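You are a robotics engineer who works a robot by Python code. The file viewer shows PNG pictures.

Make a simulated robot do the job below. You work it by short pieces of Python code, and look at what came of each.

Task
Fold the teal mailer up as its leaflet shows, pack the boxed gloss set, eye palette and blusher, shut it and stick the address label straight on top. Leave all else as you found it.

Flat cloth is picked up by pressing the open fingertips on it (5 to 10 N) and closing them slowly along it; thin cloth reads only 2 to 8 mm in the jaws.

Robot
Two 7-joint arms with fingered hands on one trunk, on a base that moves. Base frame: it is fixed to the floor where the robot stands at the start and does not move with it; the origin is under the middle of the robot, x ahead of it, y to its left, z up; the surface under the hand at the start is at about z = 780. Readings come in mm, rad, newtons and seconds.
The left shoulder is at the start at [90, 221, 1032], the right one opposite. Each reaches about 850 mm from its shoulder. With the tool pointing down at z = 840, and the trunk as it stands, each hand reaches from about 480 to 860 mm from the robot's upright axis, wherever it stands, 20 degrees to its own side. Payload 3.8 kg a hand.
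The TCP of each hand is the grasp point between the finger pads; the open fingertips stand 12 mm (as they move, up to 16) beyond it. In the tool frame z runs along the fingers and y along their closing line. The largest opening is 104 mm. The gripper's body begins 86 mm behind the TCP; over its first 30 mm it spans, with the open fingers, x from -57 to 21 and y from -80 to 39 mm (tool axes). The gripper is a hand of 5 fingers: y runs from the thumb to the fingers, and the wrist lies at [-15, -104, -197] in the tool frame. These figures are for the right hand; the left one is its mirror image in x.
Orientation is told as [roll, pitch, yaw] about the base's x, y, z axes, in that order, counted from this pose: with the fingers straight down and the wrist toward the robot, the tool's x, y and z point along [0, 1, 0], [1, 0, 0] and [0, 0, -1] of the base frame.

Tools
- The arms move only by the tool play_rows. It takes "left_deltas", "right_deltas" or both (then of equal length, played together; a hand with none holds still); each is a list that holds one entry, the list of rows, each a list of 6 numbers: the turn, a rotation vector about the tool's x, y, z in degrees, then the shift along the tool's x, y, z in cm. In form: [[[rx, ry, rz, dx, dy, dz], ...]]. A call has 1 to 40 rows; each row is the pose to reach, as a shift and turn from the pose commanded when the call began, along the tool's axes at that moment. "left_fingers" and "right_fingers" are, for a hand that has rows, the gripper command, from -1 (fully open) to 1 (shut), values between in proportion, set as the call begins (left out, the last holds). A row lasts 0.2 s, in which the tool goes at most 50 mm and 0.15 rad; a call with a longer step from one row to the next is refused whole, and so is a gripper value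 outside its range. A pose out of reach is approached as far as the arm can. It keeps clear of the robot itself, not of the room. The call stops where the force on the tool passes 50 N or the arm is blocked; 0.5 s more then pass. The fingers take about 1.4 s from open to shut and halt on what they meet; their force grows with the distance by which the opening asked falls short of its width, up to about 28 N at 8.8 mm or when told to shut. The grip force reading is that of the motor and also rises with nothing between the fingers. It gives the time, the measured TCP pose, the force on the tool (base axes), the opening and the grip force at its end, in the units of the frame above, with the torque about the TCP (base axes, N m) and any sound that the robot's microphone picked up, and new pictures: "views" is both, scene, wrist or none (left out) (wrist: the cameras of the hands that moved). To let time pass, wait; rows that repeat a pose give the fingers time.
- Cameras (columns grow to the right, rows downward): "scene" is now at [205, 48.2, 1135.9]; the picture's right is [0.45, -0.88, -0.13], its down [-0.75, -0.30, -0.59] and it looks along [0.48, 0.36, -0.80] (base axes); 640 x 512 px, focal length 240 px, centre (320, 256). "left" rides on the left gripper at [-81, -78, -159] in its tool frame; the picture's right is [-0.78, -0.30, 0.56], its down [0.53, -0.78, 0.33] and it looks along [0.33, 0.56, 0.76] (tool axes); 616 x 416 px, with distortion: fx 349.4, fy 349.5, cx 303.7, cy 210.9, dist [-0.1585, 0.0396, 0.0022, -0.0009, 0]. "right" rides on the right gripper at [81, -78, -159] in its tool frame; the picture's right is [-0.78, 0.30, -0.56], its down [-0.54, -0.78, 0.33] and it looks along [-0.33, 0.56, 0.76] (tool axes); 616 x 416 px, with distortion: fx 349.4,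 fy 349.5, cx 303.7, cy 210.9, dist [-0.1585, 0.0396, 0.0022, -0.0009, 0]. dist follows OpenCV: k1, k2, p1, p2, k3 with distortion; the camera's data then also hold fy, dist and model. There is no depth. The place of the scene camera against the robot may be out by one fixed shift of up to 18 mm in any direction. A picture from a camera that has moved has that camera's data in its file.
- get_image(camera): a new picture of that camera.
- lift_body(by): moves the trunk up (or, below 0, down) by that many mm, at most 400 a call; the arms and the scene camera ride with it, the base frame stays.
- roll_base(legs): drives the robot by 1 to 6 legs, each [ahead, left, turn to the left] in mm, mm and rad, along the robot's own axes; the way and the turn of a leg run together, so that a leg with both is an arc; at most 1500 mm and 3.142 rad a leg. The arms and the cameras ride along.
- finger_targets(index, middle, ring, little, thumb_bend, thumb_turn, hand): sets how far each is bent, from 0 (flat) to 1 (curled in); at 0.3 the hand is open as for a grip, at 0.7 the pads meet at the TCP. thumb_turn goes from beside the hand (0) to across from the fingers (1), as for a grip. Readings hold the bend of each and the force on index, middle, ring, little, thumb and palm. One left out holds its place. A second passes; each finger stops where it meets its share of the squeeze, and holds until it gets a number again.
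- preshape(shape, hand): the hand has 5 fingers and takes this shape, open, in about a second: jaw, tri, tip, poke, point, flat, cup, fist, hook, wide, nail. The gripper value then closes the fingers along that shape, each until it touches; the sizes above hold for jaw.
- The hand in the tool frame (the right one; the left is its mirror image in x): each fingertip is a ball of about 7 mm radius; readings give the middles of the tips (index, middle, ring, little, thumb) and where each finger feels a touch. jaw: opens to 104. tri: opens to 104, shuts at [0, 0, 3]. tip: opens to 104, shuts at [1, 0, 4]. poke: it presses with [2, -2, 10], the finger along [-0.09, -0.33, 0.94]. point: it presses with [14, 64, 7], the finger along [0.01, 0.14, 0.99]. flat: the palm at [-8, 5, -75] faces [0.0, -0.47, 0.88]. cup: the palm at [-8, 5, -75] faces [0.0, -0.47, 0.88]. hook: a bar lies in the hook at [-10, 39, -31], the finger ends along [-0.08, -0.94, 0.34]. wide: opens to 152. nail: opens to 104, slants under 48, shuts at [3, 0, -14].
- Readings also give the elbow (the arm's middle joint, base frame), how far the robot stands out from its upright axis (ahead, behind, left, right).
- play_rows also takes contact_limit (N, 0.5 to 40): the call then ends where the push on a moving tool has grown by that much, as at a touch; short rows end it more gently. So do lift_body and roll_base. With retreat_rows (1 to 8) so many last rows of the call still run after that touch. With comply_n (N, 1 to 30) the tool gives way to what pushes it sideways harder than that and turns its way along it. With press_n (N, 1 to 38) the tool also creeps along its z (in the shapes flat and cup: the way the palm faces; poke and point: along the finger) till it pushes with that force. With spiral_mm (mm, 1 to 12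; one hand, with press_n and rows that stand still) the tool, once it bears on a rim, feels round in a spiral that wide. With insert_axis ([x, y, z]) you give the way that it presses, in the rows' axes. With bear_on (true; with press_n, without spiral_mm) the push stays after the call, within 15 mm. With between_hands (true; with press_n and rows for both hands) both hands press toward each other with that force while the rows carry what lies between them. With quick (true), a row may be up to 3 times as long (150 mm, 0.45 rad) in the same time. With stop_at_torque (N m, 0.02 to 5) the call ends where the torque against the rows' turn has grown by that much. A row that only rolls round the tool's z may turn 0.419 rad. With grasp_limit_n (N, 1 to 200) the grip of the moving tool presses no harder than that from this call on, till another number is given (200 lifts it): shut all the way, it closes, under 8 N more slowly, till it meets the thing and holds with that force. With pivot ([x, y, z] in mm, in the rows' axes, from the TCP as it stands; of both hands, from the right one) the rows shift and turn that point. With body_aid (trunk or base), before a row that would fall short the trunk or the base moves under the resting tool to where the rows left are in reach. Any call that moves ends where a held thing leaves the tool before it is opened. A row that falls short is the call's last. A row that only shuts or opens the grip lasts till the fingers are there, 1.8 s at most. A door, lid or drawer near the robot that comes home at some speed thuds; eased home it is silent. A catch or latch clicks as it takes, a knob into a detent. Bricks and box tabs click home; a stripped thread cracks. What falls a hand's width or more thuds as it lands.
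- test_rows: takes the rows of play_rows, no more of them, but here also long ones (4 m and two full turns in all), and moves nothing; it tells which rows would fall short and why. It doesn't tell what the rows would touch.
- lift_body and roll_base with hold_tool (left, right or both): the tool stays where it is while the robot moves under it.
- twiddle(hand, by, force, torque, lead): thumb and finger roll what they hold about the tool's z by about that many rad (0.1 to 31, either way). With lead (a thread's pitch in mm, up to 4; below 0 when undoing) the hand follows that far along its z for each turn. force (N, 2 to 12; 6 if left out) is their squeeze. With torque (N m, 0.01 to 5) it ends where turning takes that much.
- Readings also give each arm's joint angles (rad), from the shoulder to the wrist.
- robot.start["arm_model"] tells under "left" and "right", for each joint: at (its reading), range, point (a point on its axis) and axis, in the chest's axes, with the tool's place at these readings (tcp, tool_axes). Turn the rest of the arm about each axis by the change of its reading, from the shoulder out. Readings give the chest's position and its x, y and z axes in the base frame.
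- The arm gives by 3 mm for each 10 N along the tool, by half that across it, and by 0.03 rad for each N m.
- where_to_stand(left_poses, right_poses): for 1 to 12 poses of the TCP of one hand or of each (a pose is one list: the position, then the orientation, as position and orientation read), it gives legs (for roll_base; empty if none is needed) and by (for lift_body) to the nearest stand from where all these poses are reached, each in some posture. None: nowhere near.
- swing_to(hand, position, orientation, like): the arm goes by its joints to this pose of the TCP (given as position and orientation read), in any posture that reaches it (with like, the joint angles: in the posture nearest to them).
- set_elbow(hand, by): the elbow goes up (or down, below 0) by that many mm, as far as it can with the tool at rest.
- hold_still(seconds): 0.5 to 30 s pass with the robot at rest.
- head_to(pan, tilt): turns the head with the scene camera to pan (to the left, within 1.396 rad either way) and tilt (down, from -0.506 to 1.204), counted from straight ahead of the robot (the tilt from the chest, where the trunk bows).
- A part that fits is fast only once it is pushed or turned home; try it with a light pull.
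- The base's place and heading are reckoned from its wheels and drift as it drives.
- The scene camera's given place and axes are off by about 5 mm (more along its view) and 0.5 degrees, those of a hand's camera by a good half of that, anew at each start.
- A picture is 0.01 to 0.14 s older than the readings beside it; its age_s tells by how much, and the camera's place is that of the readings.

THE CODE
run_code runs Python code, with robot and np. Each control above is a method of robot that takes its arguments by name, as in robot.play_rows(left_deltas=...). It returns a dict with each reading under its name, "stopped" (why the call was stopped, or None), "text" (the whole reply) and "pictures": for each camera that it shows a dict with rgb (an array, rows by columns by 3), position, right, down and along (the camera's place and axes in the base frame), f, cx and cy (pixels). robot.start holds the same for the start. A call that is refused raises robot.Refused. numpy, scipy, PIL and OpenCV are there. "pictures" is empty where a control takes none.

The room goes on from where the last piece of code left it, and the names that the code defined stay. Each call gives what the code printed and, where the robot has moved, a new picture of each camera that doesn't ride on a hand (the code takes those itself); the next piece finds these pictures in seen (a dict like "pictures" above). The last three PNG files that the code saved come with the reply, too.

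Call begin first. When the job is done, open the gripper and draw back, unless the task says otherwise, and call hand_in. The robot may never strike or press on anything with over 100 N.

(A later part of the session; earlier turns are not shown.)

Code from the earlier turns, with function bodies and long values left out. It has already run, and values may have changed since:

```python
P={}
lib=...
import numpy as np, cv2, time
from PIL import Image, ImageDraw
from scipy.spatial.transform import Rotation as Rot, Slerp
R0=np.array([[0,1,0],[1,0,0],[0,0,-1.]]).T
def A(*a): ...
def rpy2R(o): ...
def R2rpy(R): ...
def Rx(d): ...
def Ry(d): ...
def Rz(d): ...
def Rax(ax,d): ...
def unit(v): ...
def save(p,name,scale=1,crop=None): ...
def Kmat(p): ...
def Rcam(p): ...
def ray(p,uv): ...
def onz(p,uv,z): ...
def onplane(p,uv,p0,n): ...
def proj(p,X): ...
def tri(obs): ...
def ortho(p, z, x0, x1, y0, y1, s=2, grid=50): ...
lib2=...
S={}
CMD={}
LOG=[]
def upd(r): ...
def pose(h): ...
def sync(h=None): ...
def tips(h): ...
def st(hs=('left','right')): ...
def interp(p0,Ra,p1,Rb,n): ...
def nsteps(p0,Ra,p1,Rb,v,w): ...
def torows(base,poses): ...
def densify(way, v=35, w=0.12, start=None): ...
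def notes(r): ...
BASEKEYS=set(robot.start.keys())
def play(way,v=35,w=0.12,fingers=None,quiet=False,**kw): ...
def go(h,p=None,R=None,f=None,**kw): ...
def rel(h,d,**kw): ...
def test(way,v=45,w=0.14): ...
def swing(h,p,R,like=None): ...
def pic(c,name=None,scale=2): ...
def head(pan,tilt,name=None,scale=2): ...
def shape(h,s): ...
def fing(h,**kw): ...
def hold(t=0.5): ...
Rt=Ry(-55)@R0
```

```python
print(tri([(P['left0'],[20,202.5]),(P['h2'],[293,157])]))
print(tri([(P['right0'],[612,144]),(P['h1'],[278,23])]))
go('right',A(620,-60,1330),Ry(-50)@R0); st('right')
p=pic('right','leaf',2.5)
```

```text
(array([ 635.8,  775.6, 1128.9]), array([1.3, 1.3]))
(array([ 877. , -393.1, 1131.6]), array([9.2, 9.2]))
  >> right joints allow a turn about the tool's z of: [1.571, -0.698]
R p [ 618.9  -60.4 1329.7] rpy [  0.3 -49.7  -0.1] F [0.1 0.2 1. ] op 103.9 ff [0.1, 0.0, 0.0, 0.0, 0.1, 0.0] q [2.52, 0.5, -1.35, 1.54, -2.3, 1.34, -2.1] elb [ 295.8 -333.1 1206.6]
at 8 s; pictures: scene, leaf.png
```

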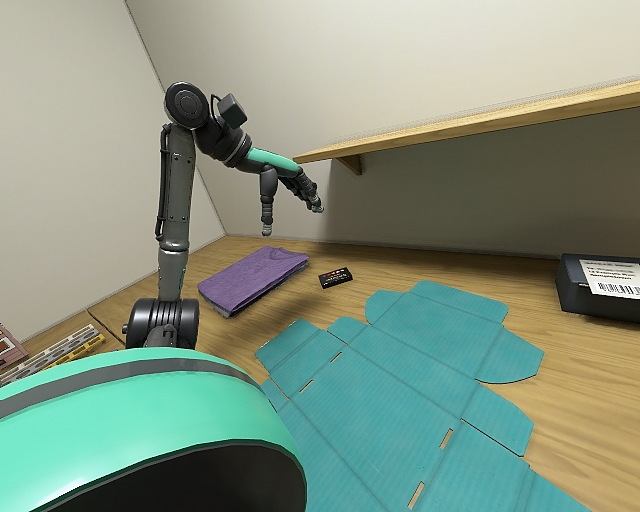

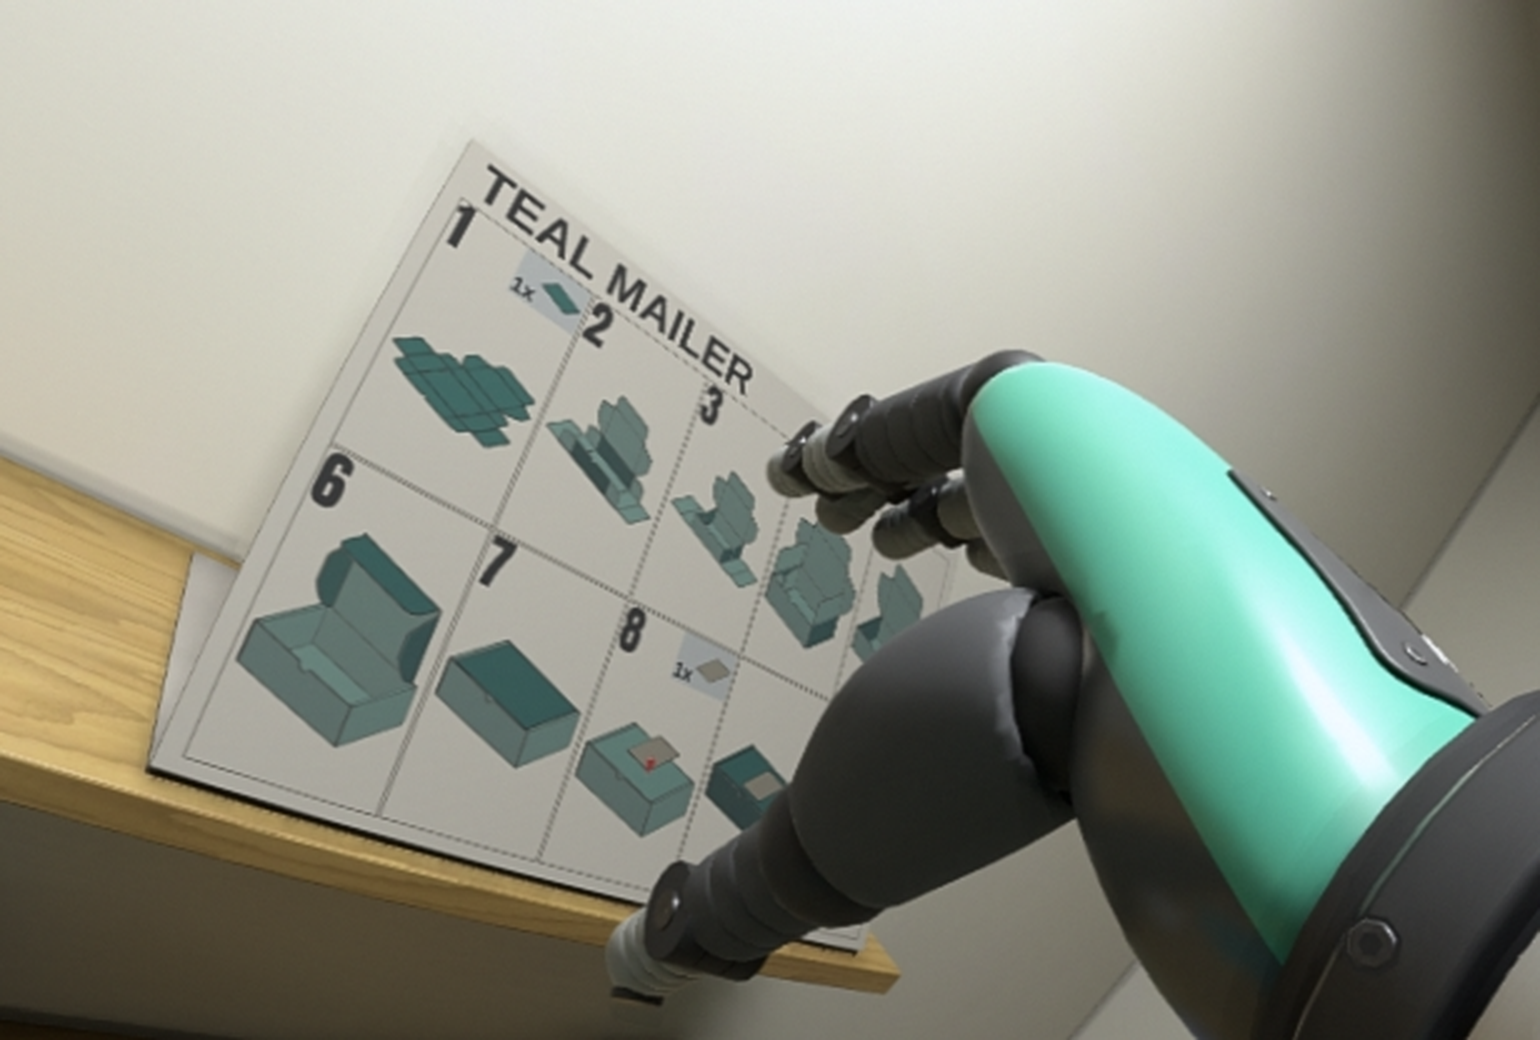

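```python
go('right',A(720,-290,1330),Rz(-8)@Ry(-45)@R0); st('right')
p=pic('right','leaf2',2.5)
```

```text
>> right joints allow a turn about the tool's z of: [1.222, -0.175]
  !! right off by 4.4 mm 0.009 rad
R p [ 724.  -291.7 1329.1] rpy [ -0.1 -44.9  -7.4] F [-0.1 -0.1 -1.5] op 103.9 ff [0.0, 0.1, 0.0, 0.1, 0.1, 0.1] q [2.44, 0.68, -1.34, 1.12, -2.18, 1.08, -2.56] elb [ 290.3 -383.1 1175.1]
at 10 s; pictures: scene, leaf2.png
```

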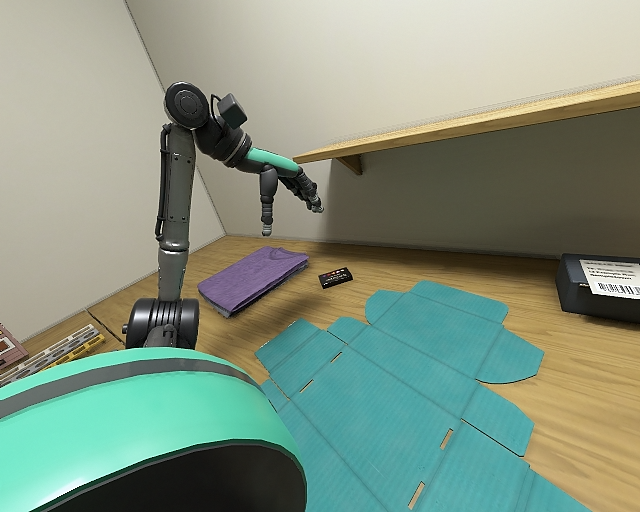

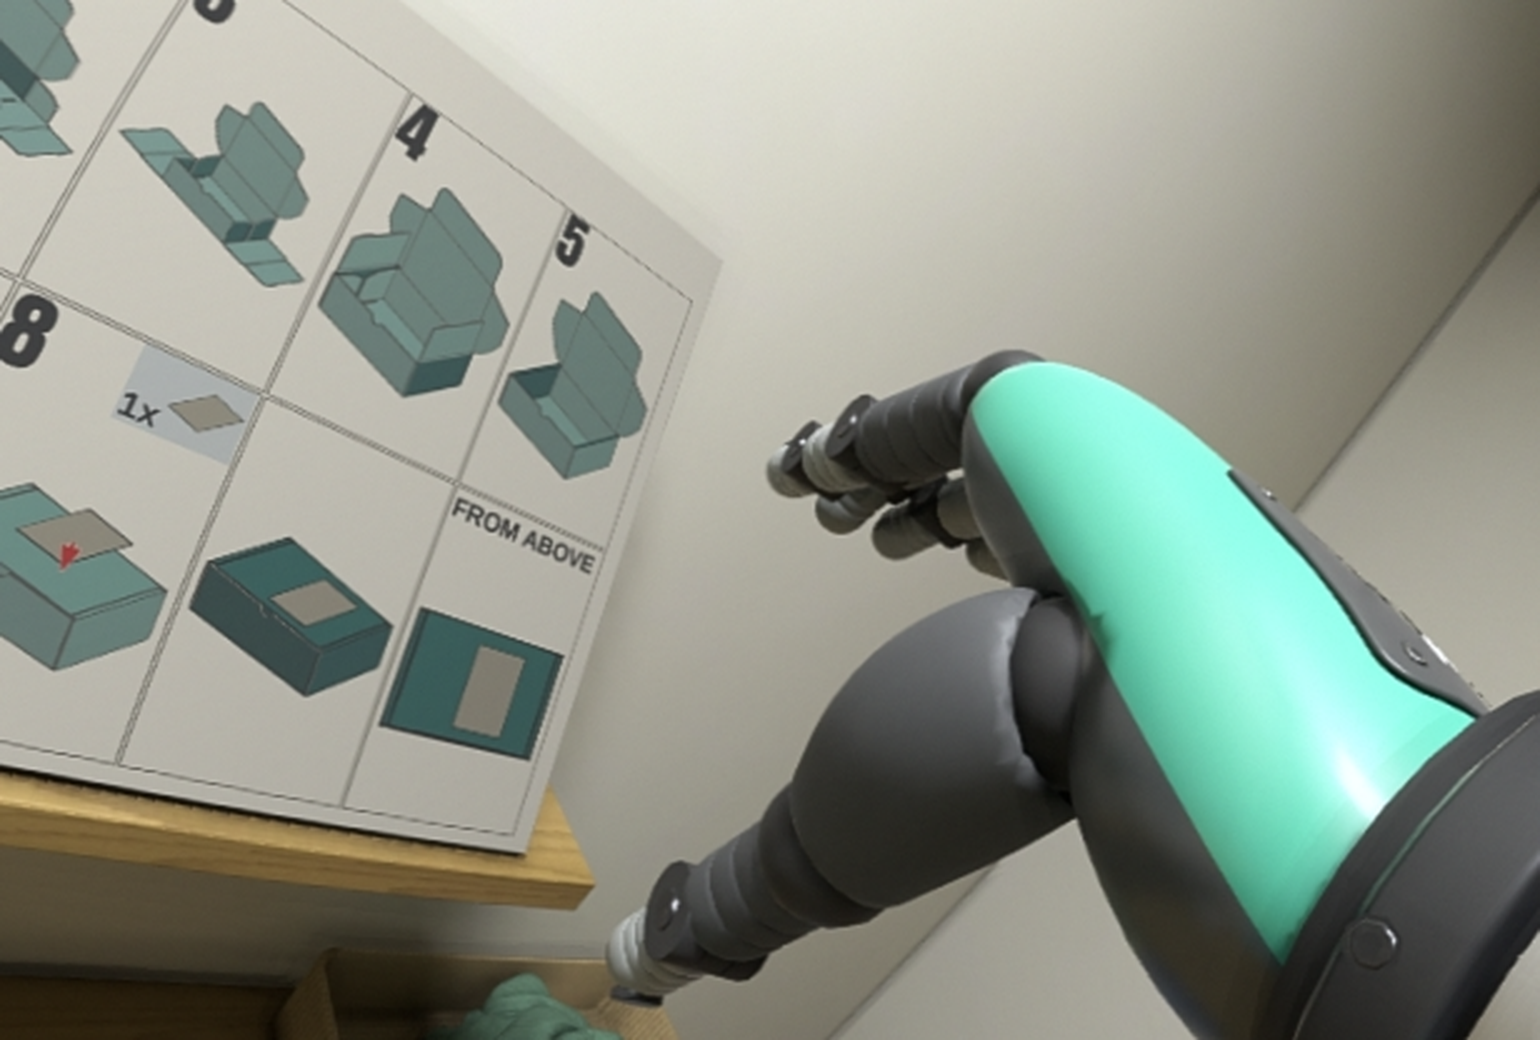

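```python
go('right',A(700,-140,1370),Rz(-8)@Ry(-48)@R0); st('right')
p=pic('right','leaf3',2.5)
a,_=tri([(P['leaf'],[857/2.5,951/2.5]),(P['leaf2'],[526/2.5,853/2.5])]); print(a,_)
b,_=tri([(P['leaf'],[650/2.5,764/2.5]),(P['leaf2'],[66/2.5,566/2.5])]); print(b,_)
c,_=tri([(P['leaf'],[734/2.5,471/2.5]),(P['leaf2'],[260/2.5,102/2.5])]); print(c,_)
n=unit(np.cross(b-a,c-a)); print(np.round(n,3).tolist())
ex=unit(np.cross(n,[0,0,1])); 
if ex[1]>0: ex=-ex
ey=np.cross(n,ex); 
if ey[2]>0: ey=-ey
def rect(p,o,ex,ey,u0,u1,v0,v1,s):
    U,V=np.meshgrid(np.arange(u0,u1,1/s),np.arange(v0,v1,1/s))
    uv=proj(p,o+U.reshape(-1,1)*ex+V.reshape(-1,1)*ey).astype(np.float32)
    return cv2.remap(np.ascontiguousarray(p['rgb']).astype(np.uint8),uv[:,0].reshape(U.shape),uv[:,1].reshape(U.shape),cv2.INTER_CUBIC)
save(rect(P['leaf2'],a,ex,ey,-300,20,-320,10,4),'r2.png')
save(rect(P['leaf3'],a,ex,ey,-460,-100,-320,10,4),'r3.png')
```

```text
>> right joints allow a turn about the tool's z of: [0.873, -0.524]
R p [ 699.4 -139.4 1371.9] rpy [  0.2 -47.7  -8.8] F [-0.3 -0.5 -0.3] op 103.9 ff [0.0, 0.0, 0.0, 0.0, 0.0, 0.1] q [2.53, 0.38, -1.38, 1.07, -2.31, 1.23, -2.32] elb [ 301.5 -302.3 1216. ]
[ 875.8 -355.7 1152.4] [0.1 0.1]
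[ 837.7 -145.7 1214.4] [1.7 1.7]
[ 913.6 -113.5 1357.7] [0.3 0.3]
[0.815, 0.295, -0.498]
at 13 s; pictures: scene, leaf3.png, r2.png, r3.png
```

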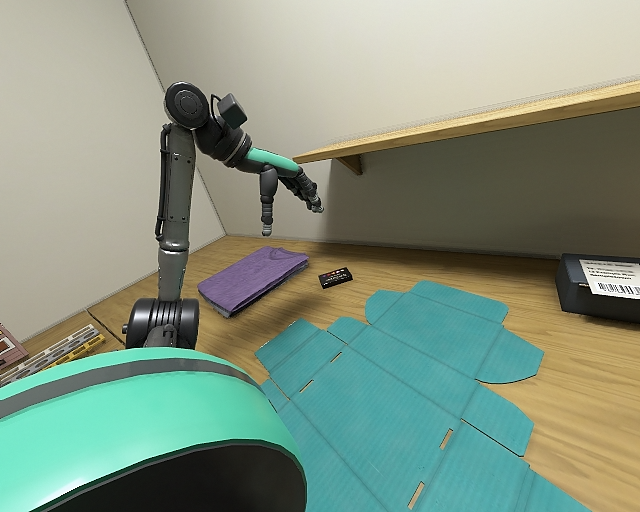

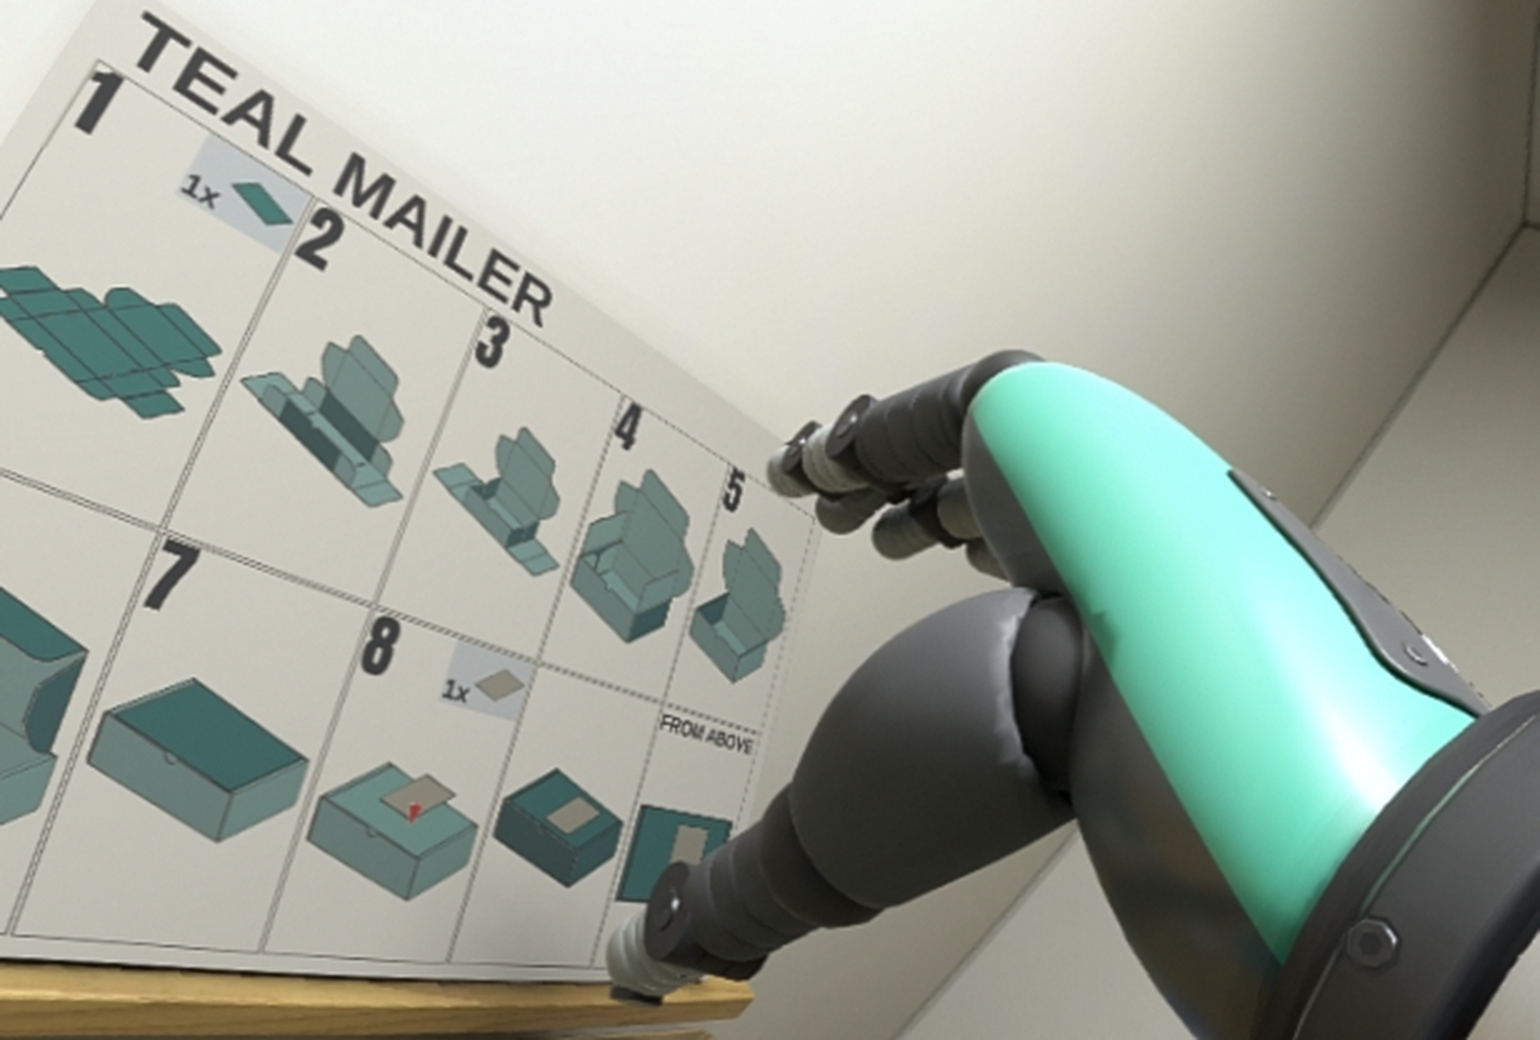

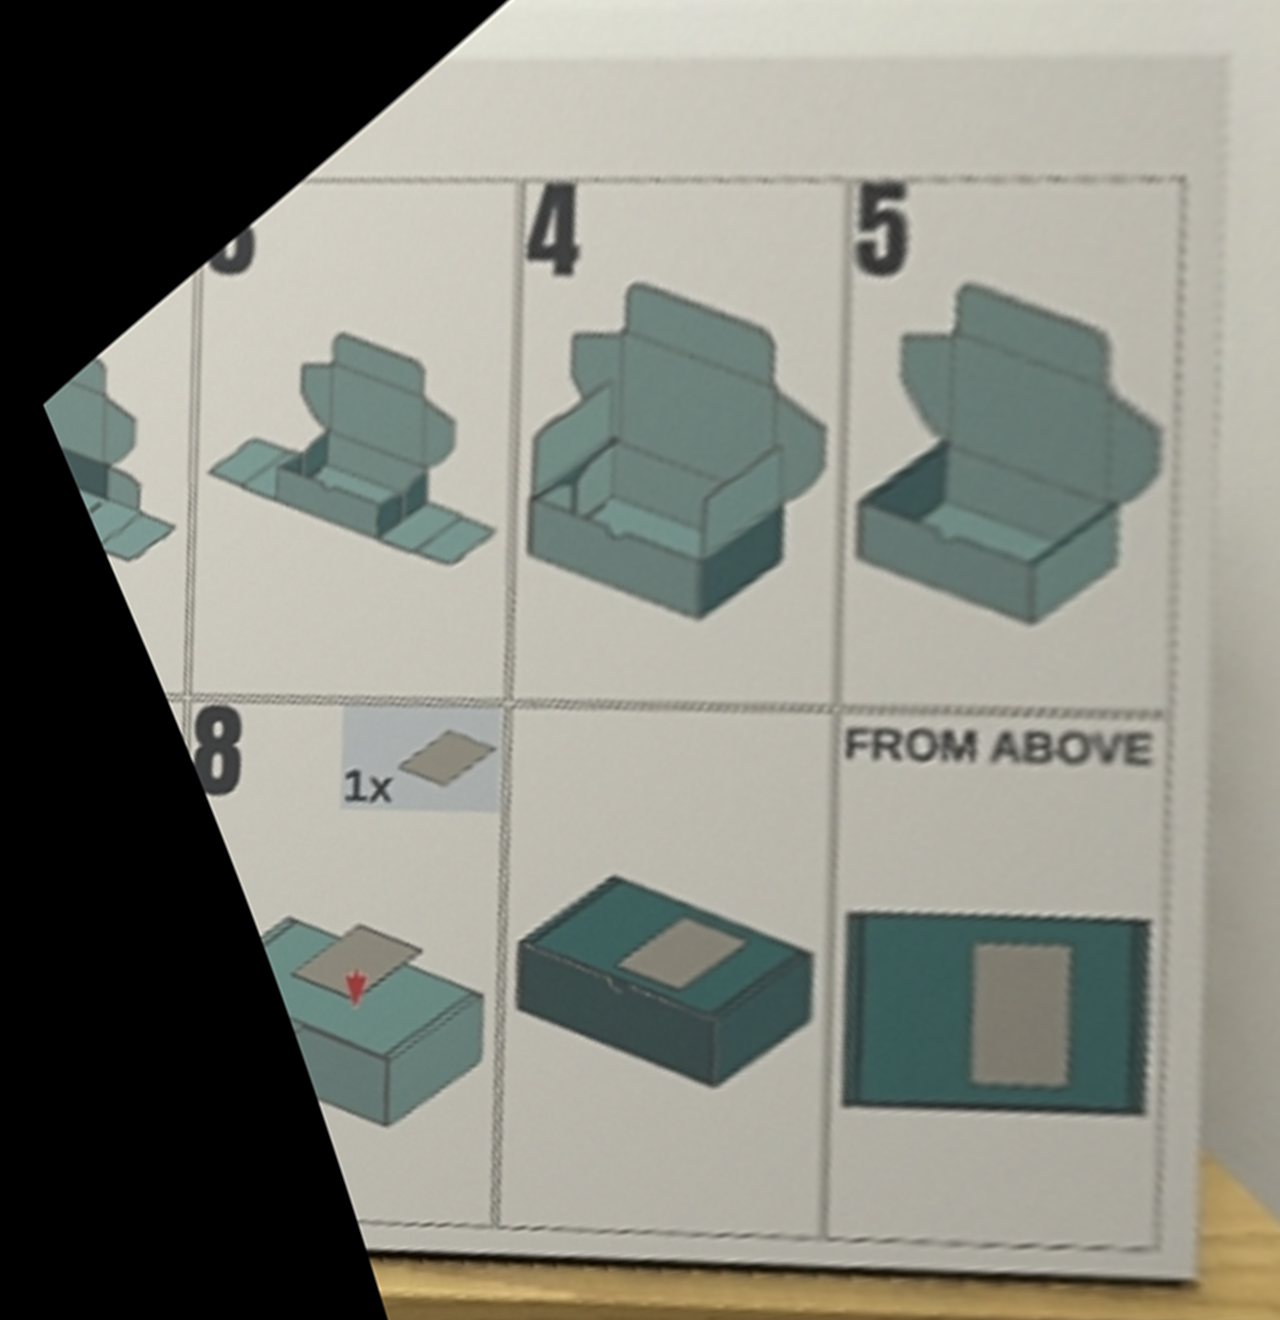

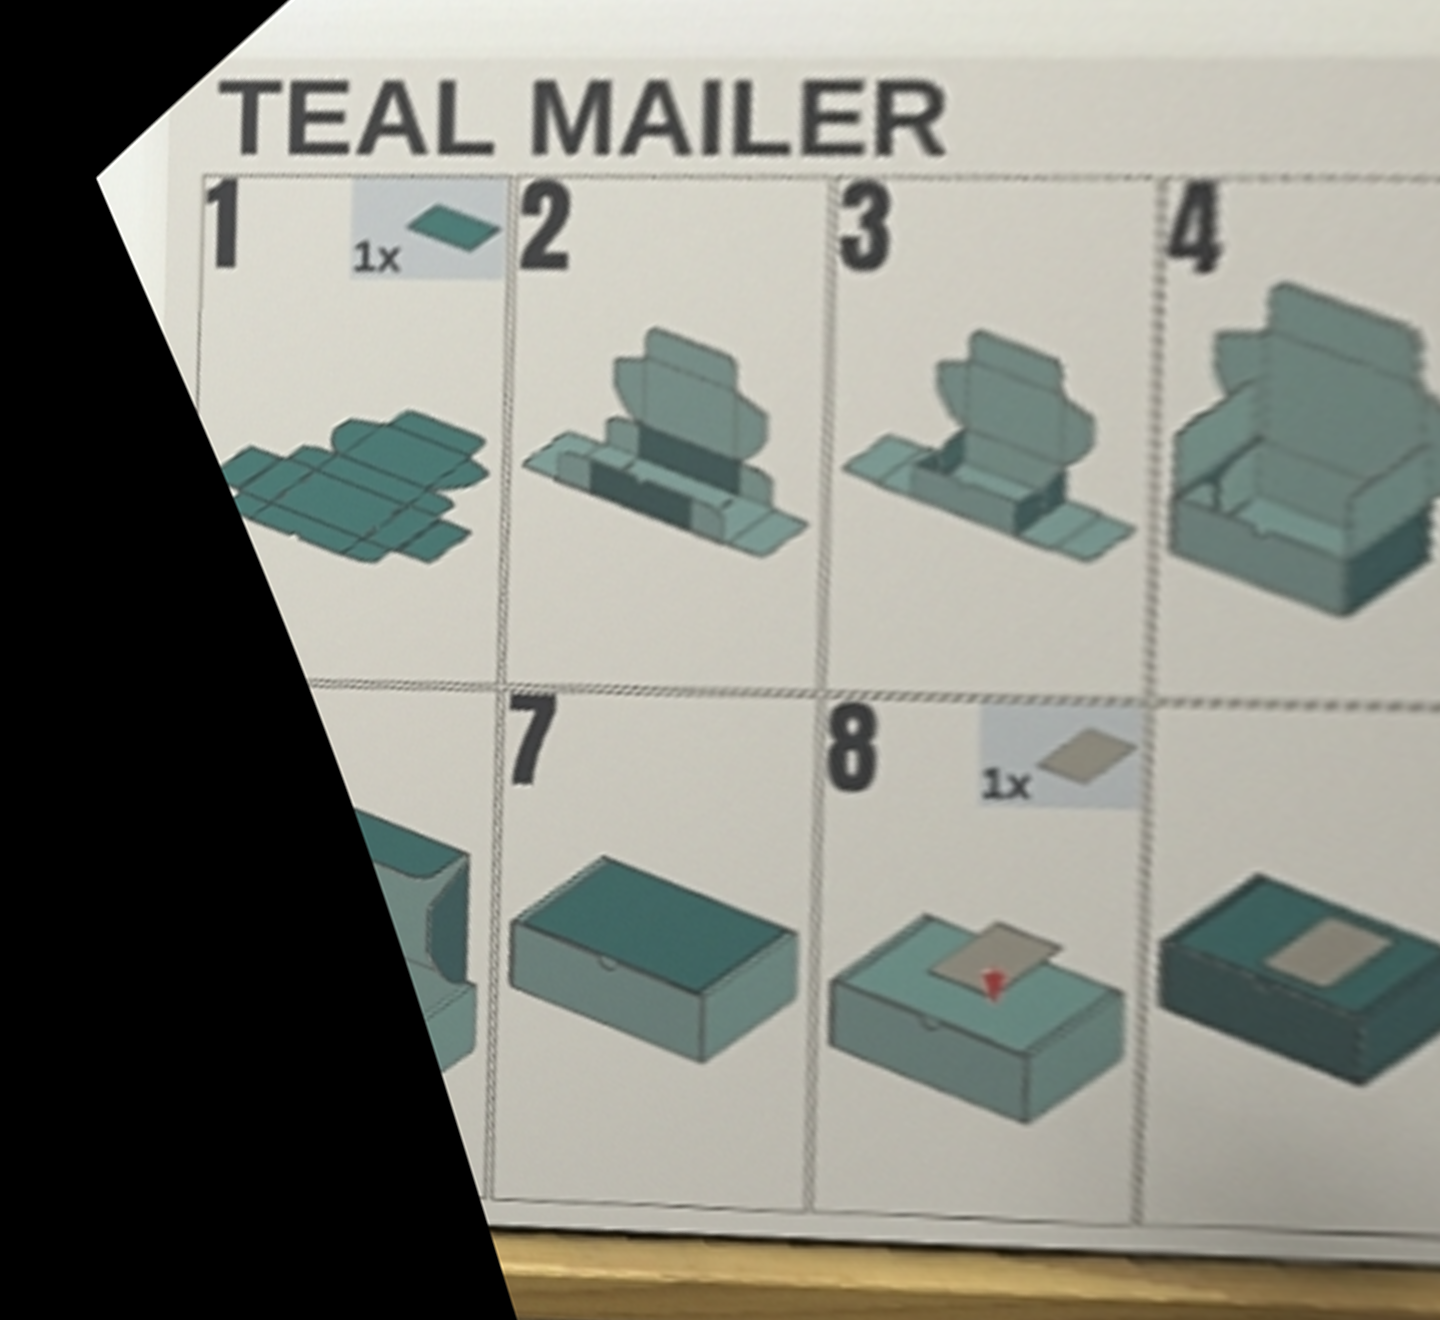

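```python
go('right',A(520,-200,1150),Ry(-20)@R0); st('right')
head(1.39,0.5,'hl',1.5); head(-1.39,0.5,'hr',1.5); head(0,0.9,'hd',1.5)
```

```text
>> right joints allow a turn about the tool's z of: [1.745, -0.524]
R p [ 520.9 -199.  1149. ] rpy [  0.  -20.5   0.1] F [ 0.1  0.7 -0.3] op 103.9 ff [0.0, 0.0, 0.1, 0.0, 0.0, 0.1] q [2.38, 1.07, -1.28, 2.05, -1.83, 1.56, -2.19] elb [ 228.7 -463.2 1122.3]
at 22 s; pictures: scene, hl.png, hr.png, hd.png
```

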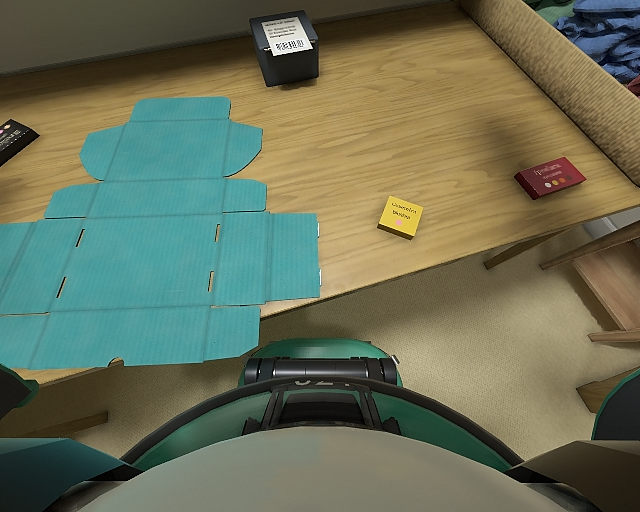

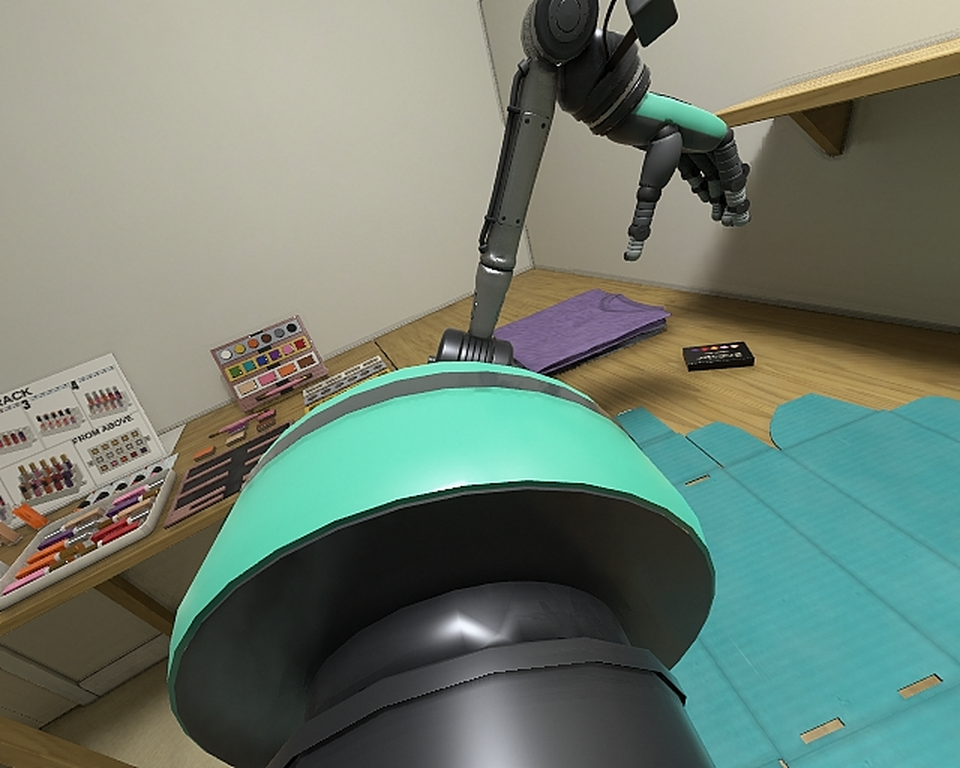

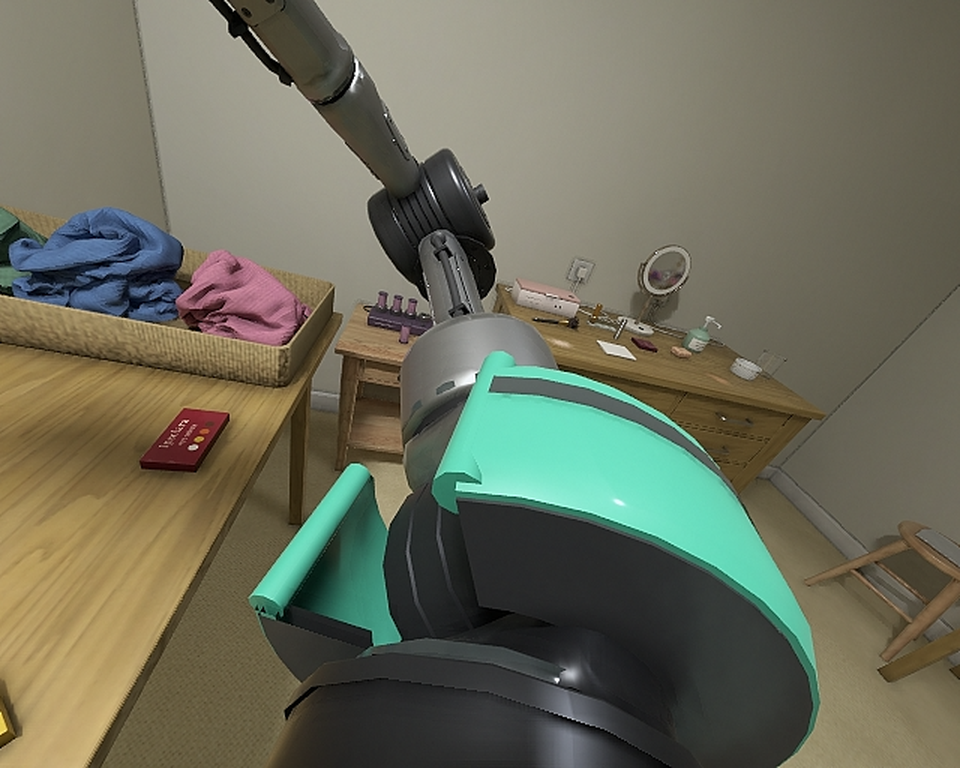

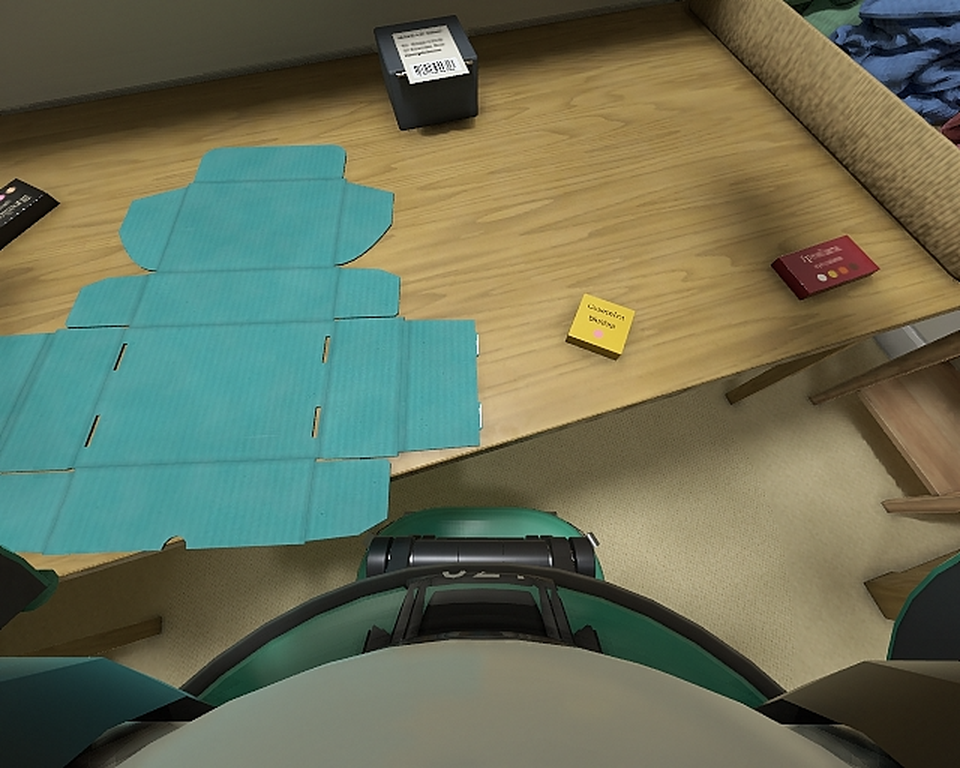

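```python
print(onz(P['hl'],np.array([[0,628],[150,560],[380,345]])/1.5,780))
print(onz(P['hr'],np.array([[805,582],[880,660],[880,678],[770,470],[295,522]])/1.5,0))
print(onz(P['hd'],np.array([[160,625],[730,400]])/1.5,0))
print(onz(P['hd'],np.array([[60,575],[392,478],[950,312]])/1.5,780))
print(S['robot x, y, heading'],S['stands out'])
```

```text
[[-697.4  557.6  780. ]
 [-471.2  593.1  780. ]
 [-102.  1233.4  780. ]]
[[-1553.9 -1389.9     0. ]
 [-1690.  -1111.8     0. ]
 [-1625.7 -1032.3     0. ]
 [-1885.1 -2320.8     0. ]
 [  603.4  -831.1     0. ]]
[[ -33.8  843.     0. ]
 [ 594.9 -823.     0. ]]
[[ 162.7  349.6  780. ]
 [ 241.5   80.6  780. ]
 [ 420.  -517.7  780. ]]
[5.8, -1.3, -0.001] [589.0, 317.0, 568.0, 535.0]
at 22 s; pictures: none, as the robot has not moved
```

```python
FT=[]
for b in [0,0.15,0.3,0.45,0.6,0.7,0.85,1.0]:
    r=upd(robot.finger_targets(hand='right',index=b,middle=b,ring=b,little=b,thumb_bend=0.0,thumb_turn=0.0 if b>0.5 else 1.0))
    FT.append((S['right_bend'],S['right_fingertips'])); print(S['right_bend'],S['right_fingertips'])
r=upd(robot.finger_targets(hand='right',index=0,middle=0,ring=0,little=0))
for tb,tt in [(0,0),(0.3,0),(0.6,0),(1,0),(0.3,0.5),(0.3,1),(0.5,1),(0.7,1),(1,1),(0,1)]:
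    r=upd(robot.finger_targets(hand='right',thumb_bend=tb,thumb_turn=tt))
    FT.append((S['right_bend'],S['right_fingertips'])); print(S['right_bend'],S['right_fingertips'][4])
for s in ['poke','point','flat','hook','fist','wide','tip','nail','jaw']:
    r=upd(robot.preshape(hand='right',shape=s)); print(s,S['right_bend'],S['right_fingertips'],S['right_opening'])
```

```text
[0.18, 0.05, 0.01, 0.16, 0.15, 0.95] [[8.6, 73.8, -4.2], [-10.7, 100.2, -13.2], [-32.0, 96.2, -22.6], [-49.4, 65.2, -25.4], [3.5, -73.0, -4.6]]
[0.14, 0.15, 0.15, 0.17, 0.05, 0.95] [[7.7, 78.9, -8.5], [-10.2, 83.7, -3.4], [-30.2, 79.8, -9.3], [-46.7, 66.0, -25.0], [2.2, -77.5, -5.5]]
[0.32, 0.3, 0.3, 0.3, 0.05, 0.95] [[5.8, 55.0, 3.7], [-11.3, 58.6, 4.0], [-27.1, 60.0, -0.1], [-42.7, 56.6, -19.1], [2.2, -77.5, -5.5]]
[0.41, 0.45, 0.45, 0.45, 0.05, 0.95] [[5.7, 44.4, 5.5], [-11.2, 41.0, 3.9], [-28.2, 39.4, -0.1], [-42.8, 42.0, -13.1], [2.2, -77.5, -5.5]]
[0.59, 0.6, 0.6, 0.59, 0.03, 0.6] [[6.4, 19.6, 4.9], [-10.6, 20.4, 3.9], [-28.0, 20.3, -0.3], [-43.2, 22.1, -11.4], [55.3, -75.7, -20.0]]
[0.7, 0.7, 0.7, 0.7, 0.04, 0.21] [[5.9, 6.6, 4.6], [-11.6, 7.2, 4.3], [-28.6, 8.3, -0.6], [-42.0, 9.7, -11.0], [98.7, -58.1, -63.1]]
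[0.79, 0.81, 0.82, 0.8, 0.05, 0.0] [[5.3, -10.8, -12.1], [-9.6, -12.9, -19.4], [-24.9, -15.4, -22.5], [-40.1, -10.8, -26.4], [107.3, -44.9, -87.8]]
[0.88, 0.94, 0.94, 0.89, 0.05, 0.0] [[4.4, -18.1, -34.5], [-9.9, -16.4, -47.4], [-23.2, -19.0, -52.1], [-30.6, -18.8, -45.0], [107.2, -45.4, -89.4]]
[0.15, 0.22, 0.28, 0.21, 0.04, 0.0] [107.2, -45.4, -89.4]
[0.0, 0.04, 0.05, 0.0, 0.29, 0.01] [107.9, -27.5, -80.2]
[0.0, 0.0, 0.0, 0.0, 0.39, 0.12] [96.2, 5.4, -68.4]
[0.0, 0.0, 0.0, 0.0, 1.0, 0.13] [42.1, 43.9, -52.8]
[0.0, 0.0, 0.0, 0.0, 0.33, 0.38] [83.2, -50.7, -30.4]
[0.0, 0.0, 0.0, 0.0, 0.32, 0.9] [15.9, -61.0, 1.7]
[0.0, 0.0, 0.0, 0.0, 0.32, 1.0] [-1.3, -48.0, 3.8]
[0.0, 0.0, 0.0, 0.0, 0.32, 1.0] [-1.3, -15.9, 5.1]
[0.0, 0.0, 0.0, 0.0, 0.79, 0.85] [4.8, 18.2, -6.2]
[0.0, 0.0, 0.0, 0.0, 0.18, 0.96] [3.1, -70.4, -3.2]
poke [0.7, 0.9, 0.93, 0.92, 1.0, 0.93] [[1.8, 3.4, 3.7], [-9.4, -3.2, -41.1], [-25.6, -7.2, -51.3], [-38.5, -9.0, -56.3], [10.5, -0.4, -37.7]] 0.0
point [0.27, 0.96, 0.96, 0.95, 0.98, 0.61] [[13.9, 61.4, 1.9], [-10.0, -7.8, -51.8], [-24.8, -11.4, -55.1], [-36.9, -11.1, -60.5], [18.6, 33.4, -26.9]] 0.0
flat [0.04, 0.02, 0.08, 0.12, 0.32, 0.1] [[11.2, 90.8, -19.2], [-11.6, 101.2, -14.1], [-31.8, 88.9, -15.2], [-55.5, 67.7, -29.5], [41.4, 57.5, -47.1]] 0.0
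hook [0.56, 0.48, 0.54, 0.62, 0.33, 0.14] [[8.7, 34.3, -15.0], [-11.2, 39.1, -7.4], [-29.2, 34.7, -14.2], [-48.5, 24.1, -28.6], [49.7, 49.6, -41.6]] 39.9
fist [0.99, 0.99, 0.96, 0.95, 0.86, 0.65] [[5.7, -6.4, -55.9], [-9.9, -7.0, -55.7], [-25.3, -9.9, -56.9], [-36.4, -10.1, -60.1], [20.4, 19.2, -19.1]] 0.0
wide [0.19, 0.21, 0.18, 0.11, 0.0, 0.83] [[6.5, 77.3, -10.9], [-11.3, 75.8, -9.4], [-29.1, 76.8, -12.9], [-46.0, 70.1, -28.6], [2.1, -81.5, -11.8]] 126.0
tip [0.3, 0.91, 0.92, 0.92, 0.34, 0.97] [[-0.6, 59.4, 2.3], [-9.1, -2.2, -43.5], [-24.5, -7.0, -50.4], [-37.0, -7.6, -55.3], [1.3, -59.5, 1.0]] 92.8
nail [0.31, 0.93, 0.95, 0.96, 0.34, 0.97] [[-0.6, 59.4, 2.3], [-8.9, -4.3, -47.0], [-24.2, -6.9, -54.6], [-35.6, -7.6, -62.0], [0.5, -58.7, 2.0]] 92.7
jaw [0.32, 0.36, 0.36, 0.4, 0.34, 0.97] [[5.6, 58.4, 1.6], [-11.3, 50.9, 4.0], [-28.4, 52.2, 2.4], [-42.4, 49.3, -14.8], [0.5, -58.7, 2.0]] 92.2
at 56 s; pictures: scene
```

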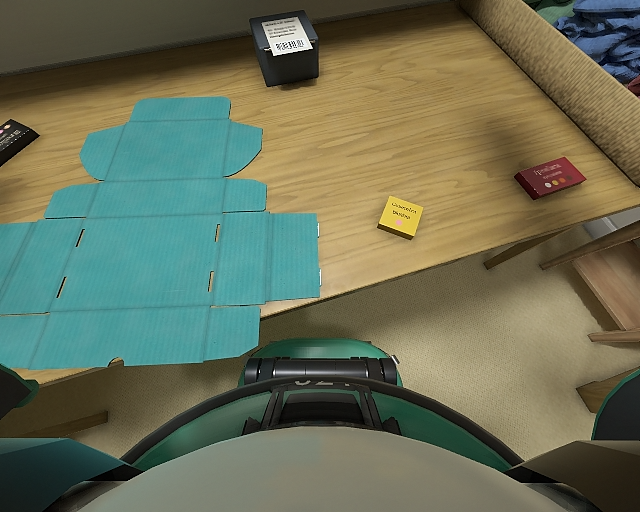

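```python
Rr=Rz(90)@R0
print(test({'right':[(A(480,-40,1090),Rr)]}))
go('right',A(480,-40,1090),Rr); st('right')
head(-0.15,0.0)
def handview(h,cam='scene',xpl=0,s=3):
    p=pic(cam); pp,R=pose(h)
    im=rect(p,pp+R[:,0]*xpl,R[:,1],R[:,2],-130,120,-210,30,s)
    for t in S[h+'_fingertips']:
        cv2.circle(im,(int((t[1]+130)*s),int((t[2]+210)*s)),int(7*s),(255,0,0),1)
    for y in range(-120,120,20): cv2.line(im,((y+130)*s,0),((y+130)*s,12),(255,255,0),1); cv2.putText(im,str(y),((y+130)*s-10,24),0,.4,(255,255,0),1)
    for z in range(-200,30,20): cv2.line(im,(0,(z+210)*s),(12,(z+210)*s),(255,255,0),1); cv2.putText(im,str(z),(14,(z+210)*s+4),0,.4,(255,255,0),1)
    return im
ims=[]
for s,f in [('jaw',-1),('jaw',1),('nail',0.2),('point',None)]:
    shape('right',s)
    if f is not None: go('right',f=f)
    hold(1.5); print(s,S['right_bend'],S['right_fingertips'],S['right_opening'])
    ims.append(handview('right'))
save(np.vstack([np.hstack(ims[:2]),np.hstack(ims[2:])]),'hand1.png')
```

```text
right hand would fall short: row 1 (row 1: joint 7 at its end (1 is at the shoulder); short by 71.0 mm and 0.646 rad; another posture of the arm reaches the last pose; with body_aid the robot looks for a place from which the rows are in reach)
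right fingertips at the last pose, as now bent (base frame): [[475.0, 17.0, 1086.0], [491.0, 18.0, 1084.0], [508.0, 18.0, 1088.0], [522.0, 13.0, 1105.0], [480.0, -100.0, 1086.0]]
  >> right hand out of reach, approached as far as the arm can: row 9 (row 9: joint 7 at its end (1 is at the shoulder); short by 5.0 mm and 0.07 rad) | right joints allow a turn about the tool's z of: [2.793, 0.0]
  !! right off by 67.6 mm 0.634 rad
R p [ 493.6 -102.6 1111.6] rpy [-4.1 -7.6 54.9] F [ 0.4  0.3 -0.5] op 95.6 ff [0.0, 0.0, 0.0, 0.1, 0.0, 0.0] q [1.83, 0.74, -0.69, 1.85, -1.53, 1.65, -3.0] elb [ 317.9 -402.7 1048.1]
  >> left_mean force: [0.04, -0.14, -0.07] | right_mean force: [0.24, 0.06, -0.23] | right joints allow a turn about the tool's z of: [2.793, 0.0]
  >> left_mean force: [0.18, 0.15, -0.11] | right_mean force: [0.14, 0.07, 0.05]
jaw [0.32, 0.3, 0.3, 0.33, 0.34, 0.97] [[5.6, 58.4, 1.6], [-11.0, 60.1, 3.8], [-28.0, 59.6, 0.1], [-41.9, 53.6, -18.4], [0.5, -58.7, 2.0]] 95.6
  >> left_mean force: [-0.09, 0.0, -0.04] | right_mean force: [-0.1, -0.01, 0.01] | right joints allow a turn about the tool's z of: [2.793, 0.0]
  >> left_mean force: [0.17, -0.06, 0.24] | right_mean force: [-0.09, 0.05, -0.06]
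jaw [0.7, 0.71, 0.71, 0.71, 0.74, 1.0] [[5.9, 3.9, 3.7], [-9.9, 2.4, 2.9], [-27.6, 3.5, 0.2], [-42.7, 5.9, -12.1], [-1.5, -1.0, 0.5]] 0.0
  >> left_mean force: [0.15, 0.0, 0.27] | right_mean force: [0.1, 0.0, -0.16] | right joints allow a turn about the tool's z of: [2.793, 0.0]
  >> left_mean force: [0.23, 0.02, 0.01] | right_mean force: [0.22, -0.04, 0.04]
nail [0.64, 0.93, 0.95, 0.96, 0.42, 1.0] [[1.6, 28.2, -14.0], [-9.4, -3.8, -46.9], [-25.0, -7.2, -55.2], [-36.0, -8.4, -62.0], [1.5, -29.2, -15.1]] 42.3
  >> left_mean force: [-0.15, 0.25, -0.19] | right_mean force: [-0.13, 0.05, 0.31]
point [0.28, 1.0, 1.0, 1.0, 0.98, 0.87] [[14.0, 63.0, 0.4], [-10.6, -7.0, -57.5], [-25.4, -10.3, -62.3], [-37.9, -10.1, -67.2], [18.5, 31.0, -27.2]] 0.0
at 81 s; pictures: scene, hand1.png
```

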